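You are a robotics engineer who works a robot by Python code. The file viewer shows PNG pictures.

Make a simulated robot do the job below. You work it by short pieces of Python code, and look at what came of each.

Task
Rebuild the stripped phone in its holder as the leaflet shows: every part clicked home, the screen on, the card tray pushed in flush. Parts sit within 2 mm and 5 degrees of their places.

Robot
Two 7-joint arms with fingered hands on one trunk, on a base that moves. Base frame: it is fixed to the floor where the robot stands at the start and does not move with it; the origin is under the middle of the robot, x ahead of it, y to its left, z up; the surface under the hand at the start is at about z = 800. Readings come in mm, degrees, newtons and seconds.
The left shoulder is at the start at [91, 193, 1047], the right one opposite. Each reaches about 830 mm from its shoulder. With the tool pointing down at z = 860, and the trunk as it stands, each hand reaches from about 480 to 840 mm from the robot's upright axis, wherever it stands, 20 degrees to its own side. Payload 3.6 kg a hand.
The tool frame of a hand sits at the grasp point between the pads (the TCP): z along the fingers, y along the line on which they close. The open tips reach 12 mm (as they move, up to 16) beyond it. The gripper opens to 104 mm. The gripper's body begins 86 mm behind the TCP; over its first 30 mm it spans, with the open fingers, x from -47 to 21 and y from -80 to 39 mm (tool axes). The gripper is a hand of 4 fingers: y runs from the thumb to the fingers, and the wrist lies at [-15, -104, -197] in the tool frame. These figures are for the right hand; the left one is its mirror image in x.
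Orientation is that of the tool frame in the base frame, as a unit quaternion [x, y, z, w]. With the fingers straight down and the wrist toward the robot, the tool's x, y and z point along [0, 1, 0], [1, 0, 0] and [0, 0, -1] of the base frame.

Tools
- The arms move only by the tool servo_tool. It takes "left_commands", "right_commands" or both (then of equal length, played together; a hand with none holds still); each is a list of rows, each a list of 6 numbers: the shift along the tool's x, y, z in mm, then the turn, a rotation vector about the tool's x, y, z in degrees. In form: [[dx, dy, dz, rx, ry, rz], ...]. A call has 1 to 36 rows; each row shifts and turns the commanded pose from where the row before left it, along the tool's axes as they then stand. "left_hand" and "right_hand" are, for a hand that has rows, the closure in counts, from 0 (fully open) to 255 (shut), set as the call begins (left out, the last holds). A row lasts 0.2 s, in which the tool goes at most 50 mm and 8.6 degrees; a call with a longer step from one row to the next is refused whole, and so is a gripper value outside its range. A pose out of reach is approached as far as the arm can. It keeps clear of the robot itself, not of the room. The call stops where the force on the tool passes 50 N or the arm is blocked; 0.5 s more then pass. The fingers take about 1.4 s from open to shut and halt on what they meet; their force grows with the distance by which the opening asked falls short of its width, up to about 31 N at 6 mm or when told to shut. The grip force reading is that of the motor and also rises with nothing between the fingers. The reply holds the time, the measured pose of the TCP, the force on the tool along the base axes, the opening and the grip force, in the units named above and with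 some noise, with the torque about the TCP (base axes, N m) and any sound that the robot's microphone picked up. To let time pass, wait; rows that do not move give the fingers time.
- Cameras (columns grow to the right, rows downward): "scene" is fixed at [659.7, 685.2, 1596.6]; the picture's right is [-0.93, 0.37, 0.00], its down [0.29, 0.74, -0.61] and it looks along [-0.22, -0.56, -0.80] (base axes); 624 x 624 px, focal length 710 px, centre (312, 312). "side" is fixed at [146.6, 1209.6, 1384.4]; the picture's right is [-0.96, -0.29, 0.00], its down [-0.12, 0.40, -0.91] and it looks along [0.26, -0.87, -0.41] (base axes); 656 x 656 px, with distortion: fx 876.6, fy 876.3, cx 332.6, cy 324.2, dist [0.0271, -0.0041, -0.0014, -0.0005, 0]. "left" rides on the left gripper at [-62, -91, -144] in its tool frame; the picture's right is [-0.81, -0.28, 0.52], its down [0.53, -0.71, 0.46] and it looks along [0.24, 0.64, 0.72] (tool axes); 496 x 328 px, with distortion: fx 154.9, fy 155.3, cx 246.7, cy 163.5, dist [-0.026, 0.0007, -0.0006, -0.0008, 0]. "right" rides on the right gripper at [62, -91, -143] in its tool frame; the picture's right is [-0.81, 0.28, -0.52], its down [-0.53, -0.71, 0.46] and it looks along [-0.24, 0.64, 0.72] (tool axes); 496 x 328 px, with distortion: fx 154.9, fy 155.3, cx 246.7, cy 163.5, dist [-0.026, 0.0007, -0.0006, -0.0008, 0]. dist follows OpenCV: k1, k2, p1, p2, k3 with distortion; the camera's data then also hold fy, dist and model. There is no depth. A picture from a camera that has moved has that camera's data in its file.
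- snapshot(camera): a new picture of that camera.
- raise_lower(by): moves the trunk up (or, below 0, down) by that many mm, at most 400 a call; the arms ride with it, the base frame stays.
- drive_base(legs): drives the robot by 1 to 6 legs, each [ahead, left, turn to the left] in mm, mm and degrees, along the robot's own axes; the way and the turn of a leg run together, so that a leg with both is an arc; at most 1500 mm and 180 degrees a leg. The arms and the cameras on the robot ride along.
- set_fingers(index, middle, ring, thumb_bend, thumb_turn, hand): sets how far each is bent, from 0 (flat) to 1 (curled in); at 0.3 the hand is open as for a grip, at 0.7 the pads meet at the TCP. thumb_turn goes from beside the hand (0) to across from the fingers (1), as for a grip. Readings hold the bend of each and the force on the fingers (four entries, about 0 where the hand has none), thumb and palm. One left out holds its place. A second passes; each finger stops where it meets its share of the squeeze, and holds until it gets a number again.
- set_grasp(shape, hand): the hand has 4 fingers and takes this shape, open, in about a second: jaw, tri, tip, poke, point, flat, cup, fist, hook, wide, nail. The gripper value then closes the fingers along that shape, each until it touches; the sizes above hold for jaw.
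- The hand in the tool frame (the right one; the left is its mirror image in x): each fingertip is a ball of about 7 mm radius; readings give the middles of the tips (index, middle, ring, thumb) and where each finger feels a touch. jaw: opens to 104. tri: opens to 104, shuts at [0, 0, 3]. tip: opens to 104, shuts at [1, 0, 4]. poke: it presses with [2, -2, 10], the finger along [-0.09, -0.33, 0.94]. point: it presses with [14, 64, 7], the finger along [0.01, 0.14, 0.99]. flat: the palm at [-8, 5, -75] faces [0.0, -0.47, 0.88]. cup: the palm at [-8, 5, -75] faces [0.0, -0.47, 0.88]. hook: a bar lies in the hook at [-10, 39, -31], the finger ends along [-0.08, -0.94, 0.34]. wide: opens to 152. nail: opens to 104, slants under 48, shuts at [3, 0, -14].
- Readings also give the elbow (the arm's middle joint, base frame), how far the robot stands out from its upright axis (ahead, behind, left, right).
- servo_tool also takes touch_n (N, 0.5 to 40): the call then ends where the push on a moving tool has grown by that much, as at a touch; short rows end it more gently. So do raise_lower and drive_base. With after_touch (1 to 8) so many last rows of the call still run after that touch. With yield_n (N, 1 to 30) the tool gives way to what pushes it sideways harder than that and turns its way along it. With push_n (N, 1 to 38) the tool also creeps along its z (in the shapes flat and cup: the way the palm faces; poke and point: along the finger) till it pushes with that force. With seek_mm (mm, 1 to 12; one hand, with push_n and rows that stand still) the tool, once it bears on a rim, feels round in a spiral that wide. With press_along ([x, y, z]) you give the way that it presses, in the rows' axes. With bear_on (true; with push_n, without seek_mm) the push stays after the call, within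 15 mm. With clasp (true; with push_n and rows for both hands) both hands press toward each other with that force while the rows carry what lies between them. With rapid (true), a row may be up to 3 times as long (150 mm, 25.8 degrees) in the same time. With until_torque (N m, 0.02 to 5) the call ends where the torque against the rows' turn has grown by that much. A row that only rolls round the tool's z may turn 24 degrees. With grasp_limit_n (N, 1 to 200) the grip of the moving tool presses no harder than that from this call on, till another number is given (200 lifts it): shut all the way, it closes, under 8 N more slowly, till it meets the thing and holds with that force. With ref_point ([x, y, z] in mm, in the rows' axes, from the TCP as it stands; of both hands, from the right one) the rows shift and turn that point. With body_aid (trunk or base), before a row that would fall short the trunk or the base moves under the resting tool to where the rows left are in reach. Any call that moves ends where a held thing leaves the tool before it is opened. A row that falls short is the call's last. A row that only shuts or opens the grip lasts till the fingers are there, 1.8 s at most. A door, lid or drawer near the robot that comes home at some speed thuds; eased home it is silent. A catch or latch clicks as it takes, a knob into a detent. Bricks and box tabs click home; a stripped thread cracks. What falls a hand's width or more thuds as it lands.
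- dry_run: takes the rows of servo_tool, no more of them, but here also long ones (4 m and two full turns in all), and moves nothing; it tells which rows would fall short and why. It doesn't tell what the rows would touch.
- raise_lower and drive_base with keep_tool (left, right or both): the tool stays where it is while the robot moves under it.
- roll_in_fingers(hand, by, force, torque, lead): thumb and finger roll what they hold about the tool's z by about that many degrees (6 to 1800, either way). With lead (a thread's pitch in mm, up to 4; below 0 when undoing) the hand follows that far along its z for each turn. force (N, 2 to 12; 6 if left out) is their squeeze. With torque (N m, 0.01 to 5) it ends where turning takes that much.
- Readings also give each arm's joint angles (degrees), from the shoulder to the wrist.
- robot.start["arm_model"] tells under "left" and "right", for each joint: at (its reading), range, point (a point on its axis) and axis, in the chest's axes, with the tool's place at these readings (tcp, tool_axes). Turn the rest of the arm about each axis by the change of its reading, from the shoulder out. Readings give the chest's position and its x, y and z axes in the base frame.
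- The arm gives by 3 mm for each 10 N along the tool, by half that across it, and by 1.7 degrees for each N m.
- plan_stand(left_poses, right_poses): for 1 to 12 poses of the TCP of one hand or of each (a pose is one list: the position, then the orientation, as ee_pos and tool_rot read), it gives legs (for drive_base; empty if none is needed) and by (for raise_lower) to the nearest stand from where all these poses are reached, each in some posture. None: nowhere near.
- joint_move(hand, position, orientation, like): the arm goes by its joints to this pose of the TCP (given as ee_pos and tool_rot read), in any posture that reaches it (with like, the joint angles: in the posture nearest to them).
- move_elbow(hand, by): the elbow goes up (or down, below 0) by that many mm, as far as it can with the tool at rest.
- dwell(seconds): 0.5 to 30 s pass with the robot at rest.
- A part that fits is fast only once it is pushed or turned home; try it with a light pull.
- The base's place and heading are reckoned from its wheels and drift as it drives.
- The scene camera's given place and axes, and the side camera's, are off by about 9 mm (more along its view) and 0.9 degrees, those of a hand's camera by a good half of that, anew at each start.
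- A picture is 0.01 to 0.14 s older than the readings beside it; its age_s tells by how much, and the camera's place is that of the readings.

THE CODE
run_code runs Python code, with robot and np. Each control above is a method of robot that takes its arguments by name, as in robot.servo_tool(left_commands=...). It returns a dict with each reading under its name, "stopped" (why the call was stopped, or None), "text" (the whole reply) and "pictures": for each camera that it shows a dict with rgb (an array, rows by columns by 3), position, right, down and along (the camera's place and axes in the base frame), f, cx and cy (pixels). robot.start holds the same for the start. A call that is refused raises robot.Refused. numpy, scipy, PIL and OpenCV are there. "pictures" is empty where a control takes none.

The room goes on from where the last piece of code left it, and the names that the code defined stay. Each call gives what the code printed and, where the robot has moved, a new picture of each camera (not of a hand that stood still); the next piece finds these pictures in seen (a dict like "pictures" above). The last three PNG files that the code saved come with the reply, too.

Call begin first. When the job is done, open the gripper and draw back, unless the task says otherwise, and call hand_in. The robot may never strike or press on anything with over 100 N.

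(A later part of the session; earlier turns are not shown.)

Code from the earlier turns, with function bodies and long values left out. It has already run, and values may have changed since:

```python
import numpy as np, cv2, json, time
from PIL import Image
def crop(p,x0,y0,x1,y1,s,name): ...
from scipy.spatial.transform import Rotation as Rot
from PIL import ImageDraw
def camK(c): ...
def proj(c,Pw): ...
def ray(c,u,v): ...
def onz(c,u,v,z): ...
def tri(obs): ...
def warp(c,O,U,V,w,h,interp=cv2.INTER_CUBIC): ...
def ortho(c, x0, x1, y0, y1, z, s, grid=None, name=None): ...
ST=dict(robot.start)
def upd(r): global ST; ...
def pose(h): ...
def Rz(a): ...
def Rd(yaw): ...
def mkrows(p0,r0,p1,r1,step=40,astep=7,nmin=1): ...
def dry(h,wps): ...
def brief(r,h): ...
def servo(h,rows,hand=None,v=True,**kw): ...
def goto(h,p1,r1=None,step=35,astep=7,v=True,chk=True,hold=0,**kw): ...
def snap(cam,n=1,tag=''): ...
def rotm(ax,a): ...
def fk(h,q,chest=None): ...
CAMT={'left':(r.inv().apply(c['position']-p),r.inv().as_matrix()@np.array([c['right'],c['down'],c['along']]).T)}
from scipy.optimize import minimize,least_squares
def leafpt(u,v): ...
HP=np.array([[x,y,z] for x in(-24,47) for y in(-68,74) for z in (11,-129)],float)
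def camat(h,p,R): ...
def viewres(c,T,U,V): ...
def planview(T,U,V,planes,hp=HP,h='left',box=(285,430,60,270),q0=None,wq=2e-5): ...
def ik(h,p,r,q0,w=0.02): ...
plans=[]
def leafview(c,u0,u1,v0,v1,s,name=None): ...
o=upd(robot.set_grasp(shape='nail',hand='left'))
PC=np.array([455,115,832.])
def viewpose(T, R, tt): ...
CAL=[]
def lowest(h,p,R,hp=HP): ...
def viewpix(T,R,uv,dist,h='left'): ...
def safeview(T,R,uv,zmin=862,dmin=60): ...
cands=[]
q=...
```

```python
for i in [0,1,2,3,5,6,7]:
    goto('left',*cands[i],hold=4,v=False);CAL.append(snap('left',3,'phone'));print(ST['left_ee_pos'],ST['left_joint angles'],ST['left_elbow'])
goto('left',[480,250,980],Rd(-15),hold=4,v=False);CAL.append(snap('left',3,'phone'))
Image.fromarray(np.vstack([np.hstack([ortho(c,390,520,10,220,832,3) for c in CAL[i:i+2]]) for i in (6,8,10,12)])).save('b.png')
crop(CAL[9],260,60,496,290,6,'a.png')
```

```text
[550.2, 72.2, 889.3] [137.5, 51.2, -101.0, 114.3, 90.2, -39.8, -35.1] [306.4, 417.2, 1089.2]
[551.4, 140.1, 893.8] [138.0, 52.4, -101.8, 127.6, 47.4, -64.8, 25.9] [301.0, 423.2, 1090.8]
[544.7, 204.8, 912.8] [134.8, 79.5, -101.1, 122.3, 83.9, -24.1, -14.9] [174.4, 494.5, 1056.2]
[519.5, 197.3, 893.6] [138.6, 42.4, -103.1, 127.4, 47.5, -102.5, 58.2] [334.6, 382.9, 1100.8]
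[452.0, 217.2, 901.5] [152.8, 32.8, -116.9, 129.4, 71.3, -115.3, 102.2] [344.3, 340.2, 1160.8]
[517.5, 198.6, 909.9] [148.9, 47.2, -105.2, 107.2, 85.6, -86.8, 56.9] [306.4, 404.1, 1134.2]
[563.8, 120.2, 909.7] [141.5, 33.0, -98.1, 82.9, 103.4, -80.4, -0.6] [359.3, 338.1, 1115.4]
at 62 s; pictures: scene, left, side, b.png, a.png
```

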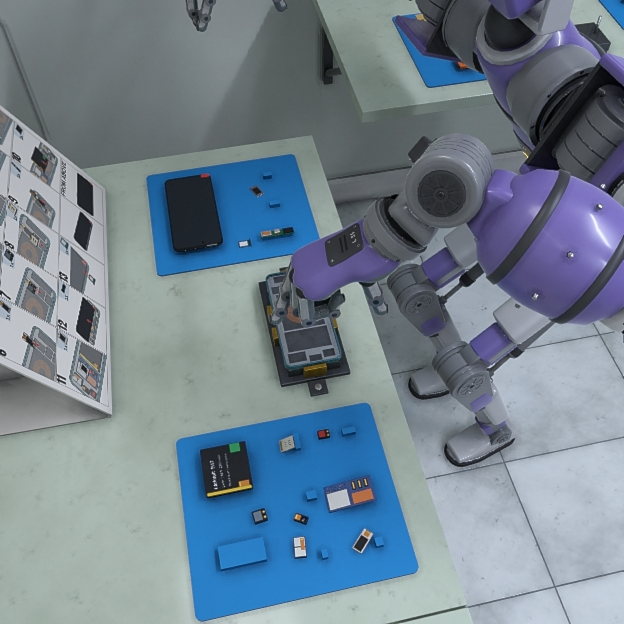

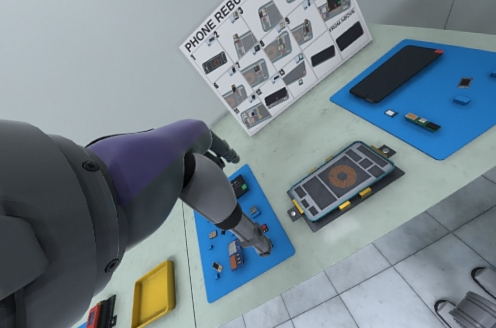

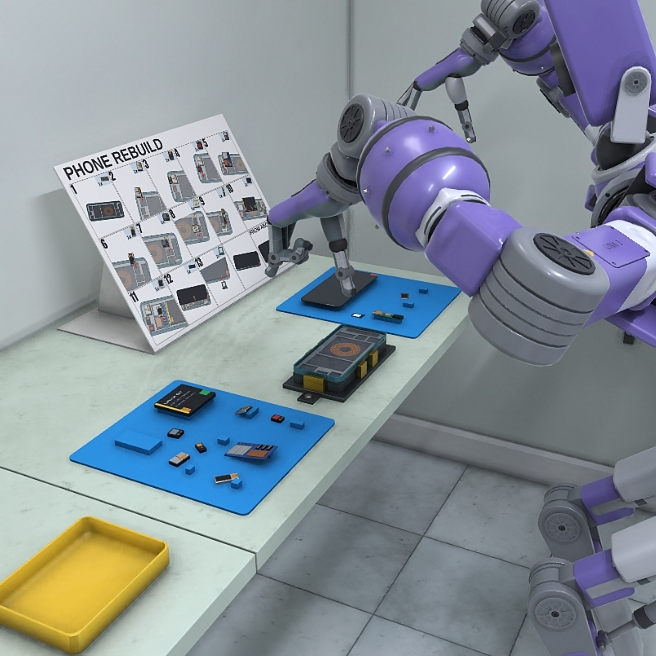

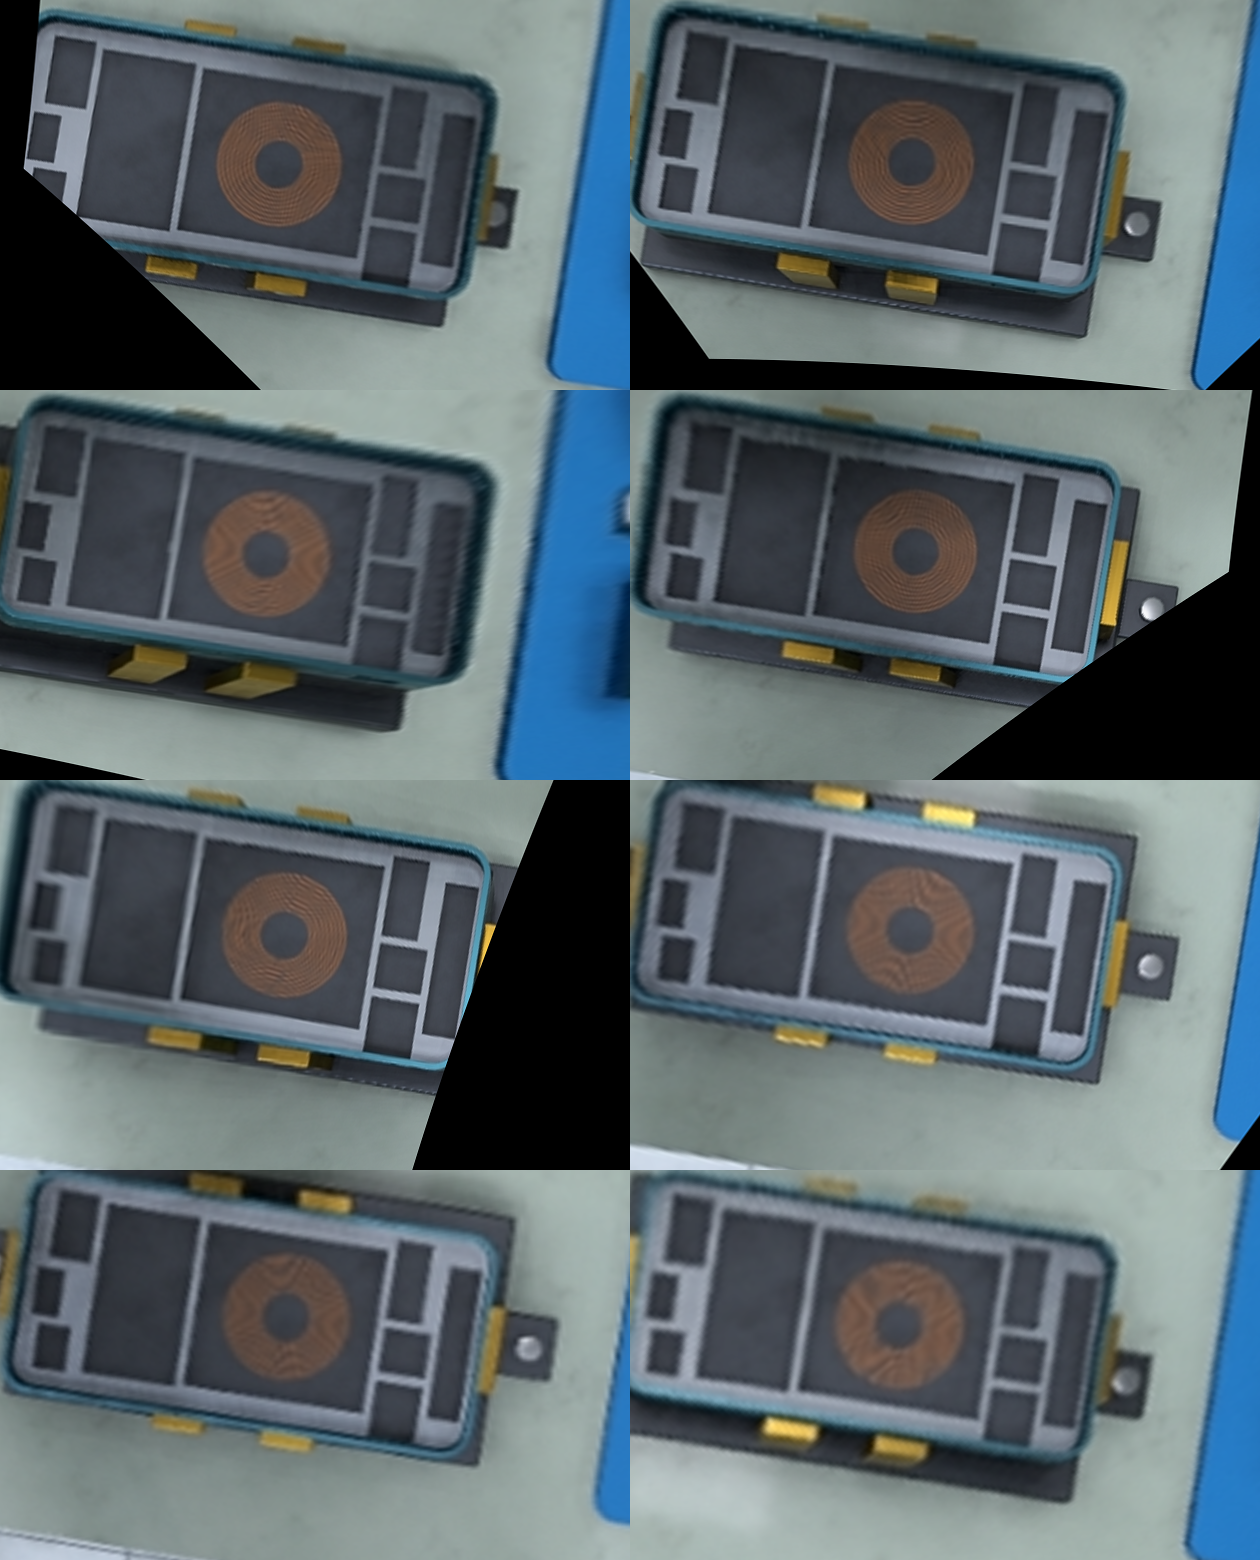

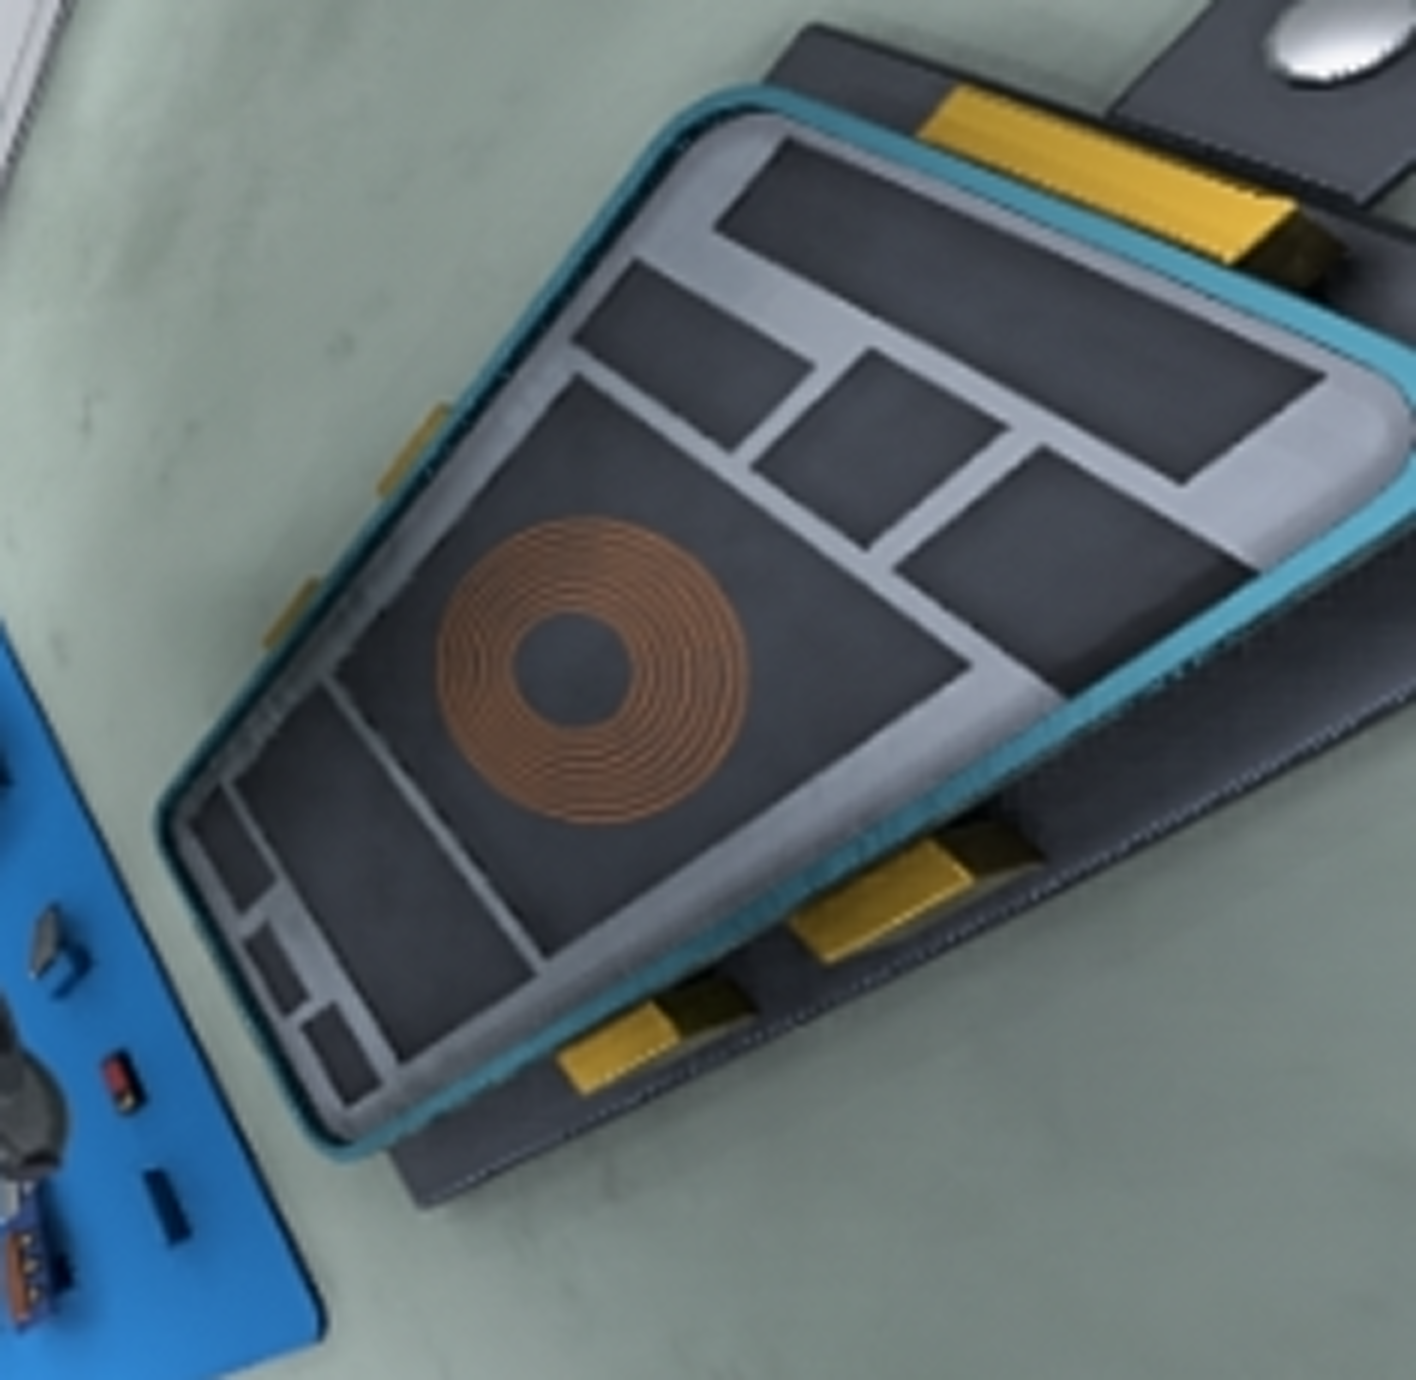

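```python
def frameview(c,O,psi,a0,a1,b0,b1,s,dz=0,grid=None,name=None,polys=None,lab=None):
    A=np.array([np.cos(np.radians(psi)),np.sin(np.radians(psi)),0]);B=np.array([-A[1],A[0],0])
    w=int((b1-b0)*s);h=int((a1-a0)*s)
    im=warp(c,np.array(O)+A*a1+B*b1+[0,0,dz],-B/s,-A/s,w,h)
    I=Image.fromarray(im);D=ImageDraw.Draw(I,'RGBA')
    if grid:
        for x in np.arange(np.ceil(a0/grid)*grid,a1,grid):
            D.line([(0,(a1-x)*s),(w,(a1-x)*s)],fill=(255,255,0,50));D.text((2,(a1-x)*s),'%g'%x,fill=(255,0,0,255))
        for y in np.arange(np.ceil(b0/grid)*grid,b1,grid):
            D.line([((b1-y)*s,0),((b1-y)*s,h)],fill=(255,255,0,50));D.text(((b1-y)*s+2,2),'%g'%y,fill=(255,0,0,255))
    for pl in polys or []:
        pts=[((b1-q[1])*s,(a1-q[0])*s) for q in pl];D.line(pts+pts[:1],fill=(0,255,0,160))
    if lab: D.text((4,h-12),lab,fill=(255,255,0,255))
    if name: I.save(name)
    return np.array(I)
frameview(CAL[5],[468.2,128,832],-7.5,-50,50,-80,100,8,grid=10,name='a.png');
```

```text
at 62 s; pictures: a.png
```

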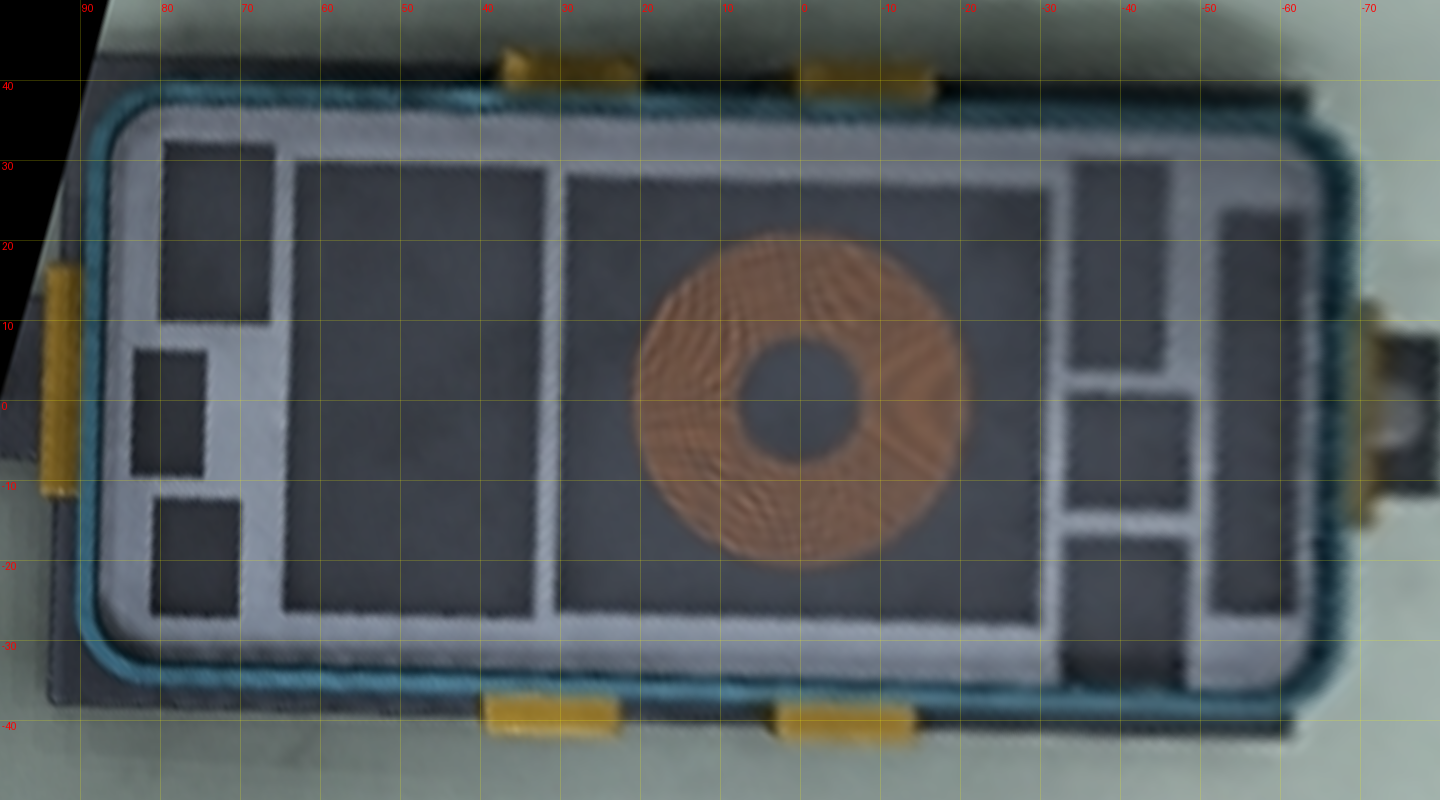

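```python
from scipy.ndimage import map_coordinates,gaussian_filter1d,gaussian_filter
RECT=dict(rcam=[8.2,30.4,66.3,80.3],fcam=[-11.5,4.5,74.2,83.3],ear=[-29,-14,69.6,80.6],main=[-28.2,28.2,32.6,64],batt=[-27.5,27.5,-30.3,30.2],vib=[4.6,31,-45.7,-33],grey=[-12.7,2,-49,-33],sim=[-35,-15.8,-49,-33],usb=[-25.2,25.3,-62.5,-51.5])
RN=list(RECT)
def corr(c,he):
    # he: dt (camera axes, mm), drot (camera axes, deg)
    d=dict(c);R=np.array([c['right'],c['down'],c['along']]).T
    U,_,Vt=np.linalg.svd(R);R=U@Vt
    d['position']=c['position']+R@he[:3];R2=R@Rot.from_rotvec(np.radians(he[3:6])).as_matrix()
    d['right'],d['down'],d['along']=R2.T;return d
def ph2w(PH,ab,z=0):
    ab=np.asarray(ab,float);c,s=np.cos(np.radians(PH[3])),np.sin(np.radians(PH[3]))
    return np.stack([PH[0]+c*ab[...,0]-s*ab[...,1],PH[1]+s*ab[...,0]+c*ab[...,1],PH[2]+z+0*ab[...,0]],-1)
def w2ph(PH,W):
    W=np.asarray(W,float);c,s=np.cos(np.radians(PH[3])),np.sin(np.radians(PH[3]));d=W-np.array(PH[:3])
    return np.stack([c*d[...,0]+s*d[...,1],-s*d[...,0]+c*d[...,1],d[...,2]],-1)
def rays(c,uv):
    K,d,R,t=camK(c);uv=np.asarray(uv,float)
    xd=(uv[:,0]-K[0,2])/K[0,0]; yd=(uv[:,1]-K[1,2])/K[1,1];x,y=xd,yd
    for i in range(20):
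        r2=x*x+y*y;k=1+d[0]*r2+d[1]*r2**2
        x,y=(xd-(2*d[2]*x*y+d[3]*(r2+2*x*x)))/k,(yd-(d[2]*(r2+2*y*y)+2*d[3]*x*y))/k
    return np.stack([x,y,np.ones_like(x)],-1)
def gray(c): return (c['rgbf'] if 'rgbf' in c else c['rgb'].astype(np.float32)).mean(-1)
def samp(img,uv): return map_coordinates(img,[uv[...,1],uv[...,0]],order=3,mode='constant',cval=np.nan,prefilter=True)
def template(s=3):
    a=45-np.arange(90*s)/s;b=95-np.arange(170*s)/s;Bb,Aa=np.meshgrid(b,a)
    T=np.ones_like(Aa)
    for r in RECT.values(): T[(Aa>r[0])&(Aa<r[1])&(Bb>r[2])&(Bb<r[3])]=0
    rr=np.hypot(Aa,Bb);T[(rr>8)&(rr<21)]=.4
    return gaussian_filter(T,1.5).astype(np.float32)
def coarse(c,PH):
    im=frameview(c,PH[:3],PH[3],-45,45,-75,95,3).mean(-1).astype(np.float32)
    T=template()[42:-42,90:-60];m=cv2.matchTemplate(im,T,cv2.TM_CCOEFF_NORMED);_,mx,_,l=cv2.minMaxLoc(m)
    return np.array([-(l[1]-42)/3,-(l[0]-90)/3]),mx
def edges(c,PH,off,win=1.2,names=None):
    g=gray(c);out=[];ts=np.linspace(-win-.6,win+.6,25);P_=[];meta=[]
    for k,n in enumerate(RN):
        if names and n not in names: continue
        r=RECT[n]
        for e in range(4):
            if n=='sim' and e==0: continue
            lo,hi=(r[2],r[3]) if e<2 else (r[0],r[1])
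            if n=='sim' and e>=2: lo=-28
            for t in np.arange(lo+2,hi-1.9,2.0):
                base=np.array([r[e],t]) if e<2 else np.array([t,r[e]]);nv=np.array([1,0] if e<2 else [0,1])*(1 if e%2 else -1)
                P_.append(base+off+ts[:,None]*nv);meta.append((k,e))
    P_=np.array(P_);uv=np.nan_to_num(proj(c,ph2w(PH,P_)),nan=-50);pr=samp(g,uv)
    for i in range(len(P_)):
        if np.isnan(pr[i]).any() or uv[i].min()<3: continue
        d=np.gradient(pr[i]);j=np.argmax(d)
        if j<3 or j>21 or pr[i][j:].max()-pr[i][:j].min()<22: continue
        f=j+.5*(d[j-1]-d[j+1])/(d[j-1]-2*d[j]+d[j+1])
        u=np.array([np.interp(f,np.arange(25),uv[i,:,0]),np.interp(f,np.arange(25),uv[i,:,1])])
        out.append((*meta[i],*u,np.linalg.norm(uv[i,-1]-uv[i,0])/(ts[-1]-ts[0])))
    return np.array(out)
PH=np.array([468.2,128,832,-9.1]);HE={'left':np.zeros(6)}
def fitall(views,E,x0,perview=False):
    RY=[rays(c,e[:,2:4]) for c,e in zip(views,E)]
    def res(x,split=False):
        he=x[:6];ph=x[6:10];rc=x[10:46].reshape(9,4);o=[]
        for i,(c,e,ry) in enumerate(zip(views,E,RY)):
            cc=corr(c,he);K,d,R,t=camK(cc);w=ry@R;W=t+w*((ph[2]-t[2])/w[:,2])[:,None];ab=w2ph(ph,W)
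            k=e[:,0].astype(int);ee=e[:,1].astype(int)
            r=np.where(ee<2,ab[:,0],ab[:,1])-rc[k,ee]
            o.append(r*np.minimum(e[:,4],1.5) if not split else (r,ee))
        if split: return o
        return np.r_[np.concatenate(o),(rc[4,0]+rc[4,1])*10,(rc[4,2]+rc[4,3])*10,(rc[7,0]+35)]
    o=least_squares(res,x0,loss='soft_l1',f_scale=.25)
    return o.x,res(o.x,True)
x=np.r_[HE['left'],PH,np.array([RECT[n] for n in RN]).ravel()]
for it in range(3):
    E=[]
    for c in CAL:
        cc=corr(c,x[:6]);off,mx=coarse(cc,PH) if it<2 else (np.zeros(2),0)
        E.append(edges(cc,PH,off))
    x,rs=fitall(CAL,E,x);PH=x[6:10];HE['left']=x[:6]
    for k,n in enumerate(RN): RECT[n]=list(x[10+4*k:14+4*k])
    print(x[:10])
for (r,ee),c in zip(rs,CAL): print(len(r),np.round([np.median(r[ee<2]),np.median(r[ee>=2]),np.median(np.abs(r))],2))
for n in RN: r=np.array(RECT[n]);print(n,r,'c',(r[0]+r[1])/2,(r[2]+r[3])/2,'size',r[1]-r[0],r[3]-r[2])
```

```text
[  1.7    1.63   0.19  -0.02   0.13   0.29 467.78 128.36 825.79  -9.39]
[  1.7    1.64   0.19  -0.01   0.14   0.3  467.79 128.36 825.77  -9.4 ]
[  1.58   1.71   0.26  -0.01   0.18   0.26 467.78 128.37 825.8   -9.37]
398 [-0.35 -0.03  0.25]
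405 [ 0.46 -0.12  0.26]
405 [-0.12  0.53  0.42]
367 [-0.34  0.    0.24]
404 [ 0.73 -0.16  0.31]
405 [0.09 0.29 0.22]
383 [-0.14 -0.54  0.24]
403 [0.61 0.37 0.56]
388 [-0.21  0.02  0.19]
400 [-0.56  0.12  0.38]
400 [ 0.85 -0.06  0.51]
323 [-0.57 -1.3   1.  ]
405 [ 0.29 -0.81  0.66]
403 [-0.18  0.49  0.38]
rcam [ 7.79 31.06 68.29 82.67] c 19.42524184232624 75.48031184657283 size 23.271141964355373 14.37710985926202
fcam [-12.13   4.23  76.27  85.71] c -3.9502754403203477 80.99016093019517 size 16.36738609028891 9.438521631693277
ear [-29.95 -14.71  71.28  82.68] c -22.332631198059264 76.97958067735631 size 15.237591522113854 11.392810068085453
main [-29.04  29.07  33.49  65.74] c 0.01685880935192685 49.61311245428511 size 58.10599821691801 32.256150246085596
batt [-28.07  28.07 -30.98  30.98] c -3.1086244689504383e-12 -1.2914114222439821e-11 size 56.14053167195303 61.956259709581865
vib [  4.73  32.07 -45.96 -33.58] c 18.40249349642383 -39.77097558058907 size 27.34367307151939 12.385744621485749
grey [-13.09   2.25 -49.84 -33.53] c -5.419379669708526 -41.68667854984592 size 15.346191537226836 16.31604979262542
sim [-35.   -16.17 -49.97 -33.49] c -25.58561860282996 -41.733989680425736 size 18.828762794340083 16.480560299976766
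usb [-26.04  26.06 -63.68 -52.41] c 0.011365341330190404 -58.04559392377771 size 52.093564875518105 11.267286680891957
at 62 s; pictures: none, as the robot has not moved
```

```python
QS=[[104.5, 62.7, -61.0, 135.2, 55.5, -89.7, 65.8],[126.7, 51.8, -84.2, 141.2, 64.6, -115.5, 121.1],[156.9, 28.5, -112.2, 133.8, 101.4, -104.0, 171.9],[146.7, 62.7, -110.3, 121.5, 77.4, -51.7, 34.7],[139.3, 53.6, -103.0, 104.7, 109.0, -50.8, -19.5],[132.4, 40.8, -95.4, 89.7, 125.9, -67.2, -58.1],[137.5, 51.2, -101.0, 114.3, 90.2, -39.8, -35.1],[138.0, 52.4, -101.8, 127.6, 47.4, -64.8, 25.9],[134.8, 79.5, -101.1, 122.3, 83.9, -24.1, -14.9],[138.6, 42.4, -103.1, 127.4, 47.5, -102.5, 58.2],[152.8, 32.8, -116.9, 129.4, 71.3, -115.3, 102.2],[148.9, 47.2, -105.2, 107.2, 85.6, -86.8, 56.9],[141.5, 33.0, -98.1, 82.9, 103.4, -80.4, -0.6],ST['left_joint angles']]
for c,q in zip(CAL,QS): c['q']=np.array(q)
for c in CAL:
    p,R,_=fk('left',c['q'])
    print('cam in tool',c['tr'].inv().apply(c['position']-c['tp']),'fk diff',p-c['tp'],np.degrees((Rot.from_matrix(R)*c['tr'].inv()).as_rotvec()))
def jac(h,q):
    p,R,_=fk(h,q);J=[]
    for i in range(7):
        d=np.zeros(7);d[i]=.01;p2,R2,_=fk(h,q+d);J.append(np.r_[(p2-p)/.01,Rot.from_matrix(R2@R.T).as_rotvec()/.01])
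    return np.array(J).T
for c in CAL: c['J']=jac('left',c['q'])
def withdq(c,dq):
    t=c['J']@dq;d=dict(c);Rm=Rot.from_rotvec(t[3:]).as_matrix()
    d['position']=c['tp']+t[:3]+Rm@(c['position']-c['tp'])
    for k in('right','down','along'): d[k]=Rm@c[k]
    return d
RY=[rays(c,e[:,2:4]) for c,e in zip(CAL,E)]
sg=[np.sign(np.array(QS[i])-np.array(QS[i-1])) for i in range(14)]
def res2(x,mode,split=False):
    he=x[:6];ph=x[6:10];rc=x[10:46].reshape(9,4);o=[]
    for i,(c,e,ry) in enumerate(zip(CAL,E,RY)):
        dq=x[46:53]*mode[0]+x[53:60]*sg[i]*mode[1]
        cc=corr(withdq(c,dq),he);K,d,R,t=camK(cc);ry=ry*[1+x[60]*mode[2]*.01,1+x[60]*mode[2]*.01,1];w=ry@R;W=t+w*((ph[2]-t[2])/w[:,2])[:,None];ab=w2ph(ph,W)
        k=e[:,0].astype(int);ee=e[:,1].astype(int)
        r=np.where(ee<2,ab[:,0],ab[:,1])-rc[k,ee]
        o.append(r*np.minimum(e[:,4],1.5) if not split else (r,ee))
    if split: return o
    return np.r_[np.concatenate(o),(rc[4,0]+rc[4,1])*10,(rc[4,2]+rc[4,3])*10,(rc[7,0]+35),x[46:]*3]
for mode in [(0,0,0),(0,0,1),(1,0,0),(0,1,0),(1,1,0)]:
    o=least_squares(res2,np.r_[x,np.zeros(15)],args=(mode,),loss='soft_l1',f_scale=.25,max_nfev=25)
    print(mode,round(o.cost,1),o.x[:10],o.x[46:]);print('   ',np.round([[np.median(r[ee<2]),np.median(r[ee>=2])] for r,ee in res2(o.x,mode,True)],1).ravel())
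```

```text
cam in tool [ -62.47  -89.79 -142.02] fk diff [ 0.09 -0.55 -6.21] [ 0.02  0.34 -0.02]
cam in tool [ -63.59  -90.64 -142.46] fk diff [ 0.45 -0.66 -2.19] [-0.01 -0.05 -0.06]
cam in tool [ -64.12  -89.89 -142.21] fk diff [ 1.02  0.11 -3.48] [ 0.01  0.14 -0.13]
cam in tool [ -61.21  -90.94 -141.2 ] fk diff [-0.39  0.28 -5.4 ] [-0.03  0.14 -0.14]
cam in tool [ -62.13  -91.04 -142.89] fk diff [-0.42  0.74 -5.64] [-0.01  0.11  0.09]
cam in tool [ -62.13  -91.9  -142.61] fk diff [-0.22  0.4  -8.73] [ 0.1   0.36 -0.02]
cam in tool [ -63.1   -91.9  -144.44] fk diff [-0.75  1.14 -9.38] [ 0.07  0.29 -0.09]
cam in tool [ -62.04  -91.46 -143.51] fk diff [ -0.09   0.36 -12.67] [ 0.05  0.5  -0.04]
cam in tool [ -62.55  -90.75 -142.94] fk diff [  0.94   0.85 -11.15] [-0.05  0.32  0.11]
cam in tool [ -64.24  -91.63 -141.77] fk diff [ 0.   -0.09 -9.19] [-0.05  0.21 -0.09]
cam in tool [ -62.44  -91.09 -144.27] fk diff [-0.51  0.58 -5.42] [ 0.08  0.21 -0.08]
cam in tool [ -63.72  -90.8  -142.01] fk diff [ 0.43  0.38 -9.72] [0.04 0.26 0.04]
cam in tool [ -62.31  -90.15 -143.39] fk diff [-0.1   0.76 -2.84] [ 0.08  0.04 -0.02]
cam in tool [ -61.32  -89.15 -141.11] fk diff [ 1.37  0.1  -1.7 ] [ 0.05  0.04 -0.05]
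(0, 0, 0) 303.8 [  1.58   1.71   0.26  -0.01   0.18   0.26 467.78 128.37 825.8   -9.37] [0. 0. 0. 0. 0. 0. 0. 0. 0. 0. 0. 0. 0. 0. 0.]
    [-0.3 -0.   0.5 -0.1 -0.1  0.5 -0.3  0.   0.7 -0.2  0.1  0.3 -0.1 -0.5  0.6  0.4 -0.2  0.  -0.6  0.1  0.8 -0.1 -0.6 -1.3  0.3 -0.8 -0.2  0.5]
(0, 0, 1) 296.9 [  1.98   1.77   0.76   0.04  -0.01   0.31 467.79 128.38 825.78  -9.41] [0.   0.   0.   0.   0.   0.   0.   0.   0.   0.   0.   0.   0.   0.   0.74]
    [-0.4 -0.   0.5 -0.1 -0.1  0.6 -0.4  0.   0.7 -0.1  0.1  0.3 -0.1 -0.5  0.6  0.4 -0.3 -0.  -0.6  0.1  0.8 -0.1 -0.7 -1.2  0.3 -0.7 -0.2  0.5]
(1, 0, 0) 269.3 [  2.79  23.91   1.08   4.27  -0.76  17.09 469.27 127.93 824.25  -9.65] [-0.1  -0.02 -0.07 -0.15 -0.12  0.28 17.05  0.    0.    0.    0.    0.    0.    0.    0.  ]
    [-0.2 -0.1  0.5 -0.  -0.6  0.4 -0.4 -0.1  0.9  0.1 -0.3  0.3  0.1 -0.7  0.3  0.5 -0.1  0.1 -0.5 -0.   0.2 -0.  -0.2 -1.1  0.4 -0.5 -0.   0.2]
(0, 1, 0) 273.7 [  2.02   2.48   0.96   0.23   0.21   0.26 467.82 128.2  825.58  -9.54] [-0.   -0.    0.    0.    0.   -0.    0.   -0.06 -0.02 -0.02  0.    0.03 -0.02  0.02  0.  ]
    [ 0.2  0.   0.3 -0.3 -0.3  0.7 -0.1  0.1  0.7 -0.1  0.1  0.3 -0.3 -0.3  0.5  0.4 -0.   0.  -0.8  0.2  0.3 -0.2 -0.5 -1.2  0.2 -0.8 -0.4  0.5]
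(1, 1, 0) 190.4 [ -0.44  39.26   4.24   7.34  -1.68  27.85 468.81 132.79 821.59  -8.89] [-0.26  0.54 -0.28 -0.11 -0.31  0.09 28.61 -0.08  0.03  0.03  0.02  0.06 -0.05  0.08  0.  ]
    [ 0.5  0.1 -0.  -0.2 -0.4  0.5 -0.3 -0.2  0.6  0.  -0.1  0.1 -0.2 -0.2  0.4  0.4  0.   0.2 -0.  -0.1  0.  -0.   0.  -0.7  0.2 -0.  -0.2  0.1]
at 62 s; pictures: none, as the robot has not moved
```

```python
def camin(c,r): return Rot.from_quat(r['left_tool_rot']).inv().apply(c['position']-np.array(r['left_ee_pos']))
r=goto('left',[490,200,890],Rd(-20),hold=2)
print('move',r['left_ee_pos'],r['left_tool_rot'],camin(r['pictures']['left'],r),r['pictures']['left']['position'],r['chest position'])
for i in range(5):
    c=robot.snapshot(camera='left')['pictures']['left'];print('  snap',c['position'],c['along'],camin(c,r),c['age_s'])
    r=upd(robot.dwell(seconds=0.5));print('dwell',r['time'],r['left_ee_pos'],r['left_tool_rot'],r['left_joint angles'],r['chest position'],r['robot x, y, heading'])
```

```text
t=63.2 stop=None pos=[491.3 198.3 888.7] F=[-0.3, -0.3, 0.3] w=101.6 gf=0.0 | left_mean force: [0.38, -0.16, -0.35] | right_mean force: [0.13, -0.02, -0.2] | left joints allow a turn about the tool's z of: [200.0, -130.0]
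Traceback (most recent call last):
  File "code20", line 4, in <module>
    print('move',r['left_ee_pos'],r['left_tool_rot'],camin(r['pictures']['left'],r),r['pictures']['left']['position'],r['chest position'])
                                                           ~~~~~~~~~~~~~^^^^^^^^
KeyError: 'left'
at 63 s; pictures: scene, left, side
```

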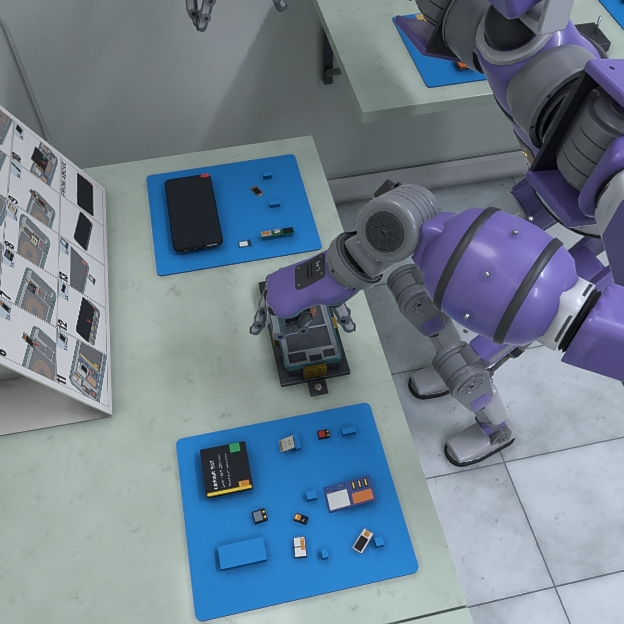

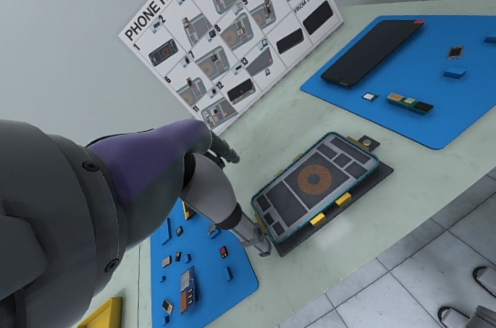

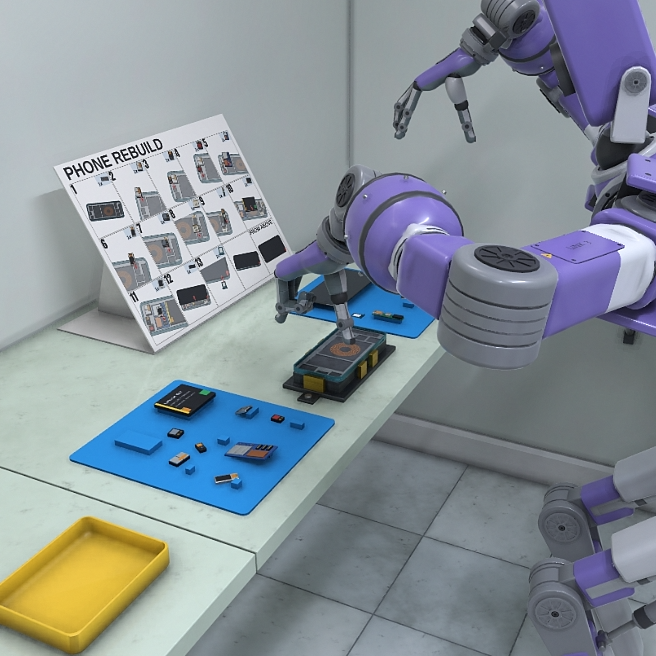

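```python
for tgt,yaw in [([500,190,890],-30),([480,215,885],-10)]:
    r=goto('left',tgt,Rd(yaw),hold=2,v=False)
    print('move',r['time'],r['left_ee_pos'],r['left_tool_rot'],r['left_joint angles'],r['chest position'])
    for i in range(4):
        c=robot.snapshot(camera='left')['pictures']['left'];print('  snap',c['position'],c['along'],camin(c,r),c['age_s'],coarse(corr(c,HE['left']),PH))
        r=upd(robot.dwell(seconds=0.5));print('dwell',r['time'],r['left_ee_pos'],r['left_tool_rot'],r['left_joint angles'],r['chest position'],r['robot x, y, heading'])
```

```text
move 64.1 [500.3, 190.4, 889.4] [0.867, 0.498, 0.0, 0.0] [137.6, 69.0, -95.7, 123.6, 79.9, -58.9, 28.6] [74.3, -0.7, 1057.5]
  snap [ 391.6  182.7 1031.3] [ 0.68 -0.12 -0.72] [ -61.42  -90.02 -141.9 ] 0.027 (array([0., 0.]), 0.9282436370849609)
dwell 64.6 [500.2, 190.5, 889.6] [0.867, 0.499, 0.0, 0.001] [137.7, 69.0, -95.7, 123.6, 79.8, -58.9, 28.8] [74.2, -0.7, 1057.5] [2.1, 0.8, 0.0]
  snap [ 391.4  182.6 1031.4] [ 0.68 -0.11 -0.72] [ -61.63  -89.86 -141.89] 0.039 (array([0., 0.]), 0.9304001927375793)
dwell 65.1 [500.2, 190.6, 889.6] [0.866, 0.5, 0.0, 0.001] [137.7, 69.0, -95.7, 123.6, 79.8, -58.9, 28.8] [74.2, -0.7, 1057.5] [2.1, 0.8, 0.0]
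  snap [ 391.5  182.7 1031.4] [ 0.68 -0.11 -0.72] [ -61.33  -89.94 -141.89] 0.018 (array([0., 0.]), 0.9302236437797546)
dwell 65.6 [500.2, 190.6, 889.6] [0.866, 0.5, 0.0, 0.001] [137.7, 69.0, -95.7, 123.6, 79.8, -58.9, 28.8] [74.2, -0.7, 1057.5] [2.1, 0.8, 0.0]
  snap [ 391.5  182.7 1031.4] [ 0.68 -0.11 -0.72] [ -61.33  -89.94 -141.89] 0.03 (array([0., 0.]), 0.9305614233016968)
dwell 66.2 [500.2, 190.5, 889.6] [0.866, 0.5, 0.0, 0.001] [137.7, 69.0, -95.7, 123.6, 79.8, -58.9, 28.8] [74.2, -0.7, 1057.5] [2.1, 0.8, 0.0]
move 67.2 [482.5, 215.5, 886.8] [0.767, 0.642, 0.0, 0.003] [137.4, 72.9, -95.1, 132.3, 67.4, -68.6, 54.5] [74.2, -0.7, 1057.5]
  snap [ 380.6  170.2 1027.9] [ 0.68  0.12 -0.72] [ -63.08  -91.68 -141.28] 0.04 (array([ 0.  , -0.33]), 0.9526580572128296)
dwell 67.7 [482.7, 215.5, 886.8] [0.767, 0.641, 0.001, 0.002] [137.4, 72.8, -95.1, 132.2, 67.5, -68.6, 54.3] [74.2, -0.7, 1057.5] [2.1, 0.8, 0.0]
  snap [ 380.7  170.2 1028. ] [ 0.68  0.12 -0.72] [ -62.84  -91.72 -141.54] 0.019 (array([ 0.  , -0.33]), 0.9535266757011414)
dwell 68.2 [482.7, 215.4, 886.9] [0.767, 0.641, 0.001, 0.002] [137.4, 72.8, -95.1, 132.2, 67.5, -68.6, 54.3] [74.2, -0.7, 1057.5] [2.1, 0.8, 0.0]
  snap [ 380.7  170.1 1028. ] [ 0.68  0.12 -0.72] [ -62.84  -91.72 -141.44] 0.031 (array([ 0.  , -0.33]), 0.9541221857070923)
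dwell 68.7 [482.6, 215.4, 886.8] [0.767, 0.641, 0.001, 0.002] [137.4, 72.8, -95.1, 132.2, 67.5, -68.6, 54.3] [74.2, -0.7, 1057.5] [2.1, 0.8, 0.0]
  snap [ 380.7  170.1 1028. ] [ 0.68  0.12 -0.72] [ -62.82  -91.62 -141.54] 0.043 (array([ 0.  , -0.33]), 0.9536262154579163)
dwell 69.2 [482.6, 215.4, 886.8] [0.767, 0.641, 0.001, 0.002] [137.4, 72.8, -95.1, 132.2, 67.5, -68.6, 54.3] [74.2, -0.7, 1057.5] [2.1, 0.8, 0.0]
at 69 s; pictures: scene, left, side
```

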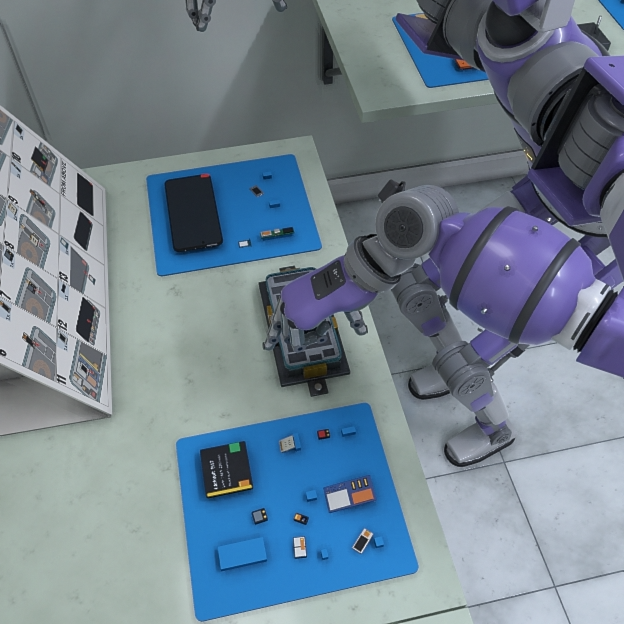

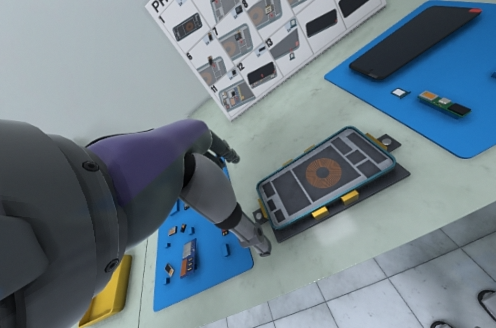

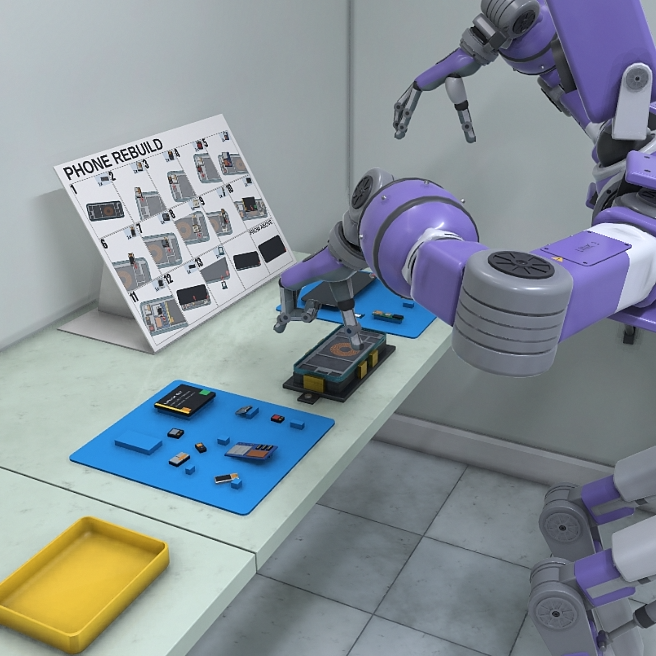

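```python
def fromtcp(c):
    d=camat(c['cam'],c['tp'],c['tr'].as_matrix());e=dict(c)
    for k in('position','right','down','along'): e[k]=d[k]
    return e
for c in CAL:
    d=fromtcp(c);Ra=np.array([c['right'],c['down'],c['along']]).T;Rb=np.array([d['right'],d['down'],d['along']]).T
    print(c['position']-d['position'],np.degrees(Rot.from_matrix(Ra@Rb.T).as_rotvec()))
def res3(x,mode,split=False):
    he=x[:6];ph=x[6:10];rc=x[10:46].reshape(9,4);o=[]
    for i,(c,e,ry) in enumerate(zip(CAL,E,RY)):
        cc=corr(fromtcp(c) if mode[0] else c,he);K,d,R,t=camK(cc)
        R=R@Rot.from_rotvec(np.radians(x[46:49]*mode[1])).as_matrix().T
        ry=ry*[1+x[49]*mode[2]*.01,1+x[49]*mode[2]*.01,1]+np.r_[x[50:52]*mode[2]/155,0];w=ry@R;W=t+w*((ph[2]-t[2])/w[:,2])[:,None];ab=w2ph(ph,W)
        k=e[:,0].astype(int);ee=e[:,1].astype(int)
        r=np.where(ee<2,ab[:,0],ab[:,1])-rc[k,ee]
        o.append(r*np.minimum(e[:,4],1.5) if not split else (r,ee))
    if split: return o
    return np.r_[np.concatenate(o),(rc[4,0]+rc[4,1])*10,(rc[4,2]+rc[4,3])*10,(rc[7,0]+35),x[46:]*.5]
for mode in [(0,1,0),(0,1,1),(1,0,0),(1,0,1)]:
    o=least_squares(res3,np.r_[x,np.zeros(6)],args=(mode,),loss='soft_l1',f_scale=.25,max_nfev=25)
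    print(mode,round(o.cost,1),o.x[:10],o.x[46:]);print('   ',np.round([[np.median(r[ee<2]),np.median(r[ee>=2])] for r,ee in res3(o.x,mode,True)],1).ravel())
```

```text
[ 1.67 -0.41 -1.27] [-0.1   0.2  -0.16]
[ 1.6  -0.67 -0.85] [-0.12 -0.16 -0.11]
[ 2.4   0.97 -1.1 ] [ 0.02  0.13 -0.12]
[ 0.85  0.47 -2.1 ] [-0.13  0.11 -0.19]
[ 0.1  -0.41 -0.41] [-0.03 -0.03 -0.02]
[-0.    0.45 -0.69] [ 0.05  0.14 -0.08]
[-1.47  0.45  0.47] [ 0.04 -0.01 -0.19]
[-0.09 -0.06  0.18] [ 0.11  0.18 -0.16]
[ 0.15 -0.9  -0.2 ] [-0.01  0.08 -0.02]
[-0.3  -0.66 -2.57] [ 0.07 -0.07 -0.17]
[ 0.61 -0.69  0.61] [-0.07 -0.06 -0.16]
[ 0.17 -1.39 -1.7 ] [-0.12  0.   -0.04]
[ 0.59 -1.09 -0.47] [0.04 0.06 0.  ]
[ 2.42  0.11 -2.18] [-0.06  0.02 -0.15]
(0, 1, 0) 294.8 [  2.12   1.5    0.17  -0.02  -0.01   0.42 467.72 127.58 825.87  -9.62] [-0.2   0.02 -0.2   0.    0.    0.  ]
    [-0.3 -0.   0.5 -0.1 -0.1  0.4 -0.3  0.   0.7 -0.2  0.1  0.3 -0.1 -0.5  0.6  0.4 -0.3 -0.1 -0.5  0.1  0.9 -0.1 -0.5 -1.   0.7 -0.6 -0.3  0.5]
(0, 1, 1) 285.3 [  2.41   1.24   0.23   0.24  -0.23   0.46 467.73 127.43 825.68  -9.6 ] [-0.24  0.02 -0.12  0.62  0.31  0.86]
    [-0.4 -0.   0.4 -0.1 -0.   0.4 -0.3  0.   0.8 -0.1  0.1  0.2 -0.2 -0.4  0.6  0.5 -0.2 -0.1 -0.7  0.1  0.9 -0.1 -0.7 -1.   0.6 -0.5 -0.3  0.4]
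(1, 0, 0) 229.2 [  4.11   1.15  -1.96  -0.06  -0.44   0.12 467.11 128.18 825.59  -8.98] [0. 0. 0. 0. 0. 0.]
    [-0.1  0.1 -0.2  0.6 -0.2  0.3 -0.1 -0.8  0.   0.1  0.1  0.1  0.2 -0.   0.3 -0.2 -0.3  0.1  0.1  0.5  0.7 -0.7 -0.4  0.2 -0.2 -0.2 -0.2 -0.1]
(1, 0, 1) 209.8 [  3.19   1.    -3.82   0.11  -0.78   0.16 467.15 128.13 825.47  -9.05] [-0.   -0.    0.   -0.93  1.97  0.57]
    [-0.2 -0.  -0.2  0.5 -0.1  0.2 -0.1 -0.9 -0.1  0.1  0.   0.1  0.3 -0.   0.3 -0.1 -0.2  0.2  0.1  0.7  0.6 -0.8 -0.4  0.1 -0.1 -0.4 -0.1  0.1]
at 69 s; pictures: none, as the robot has not moved
```

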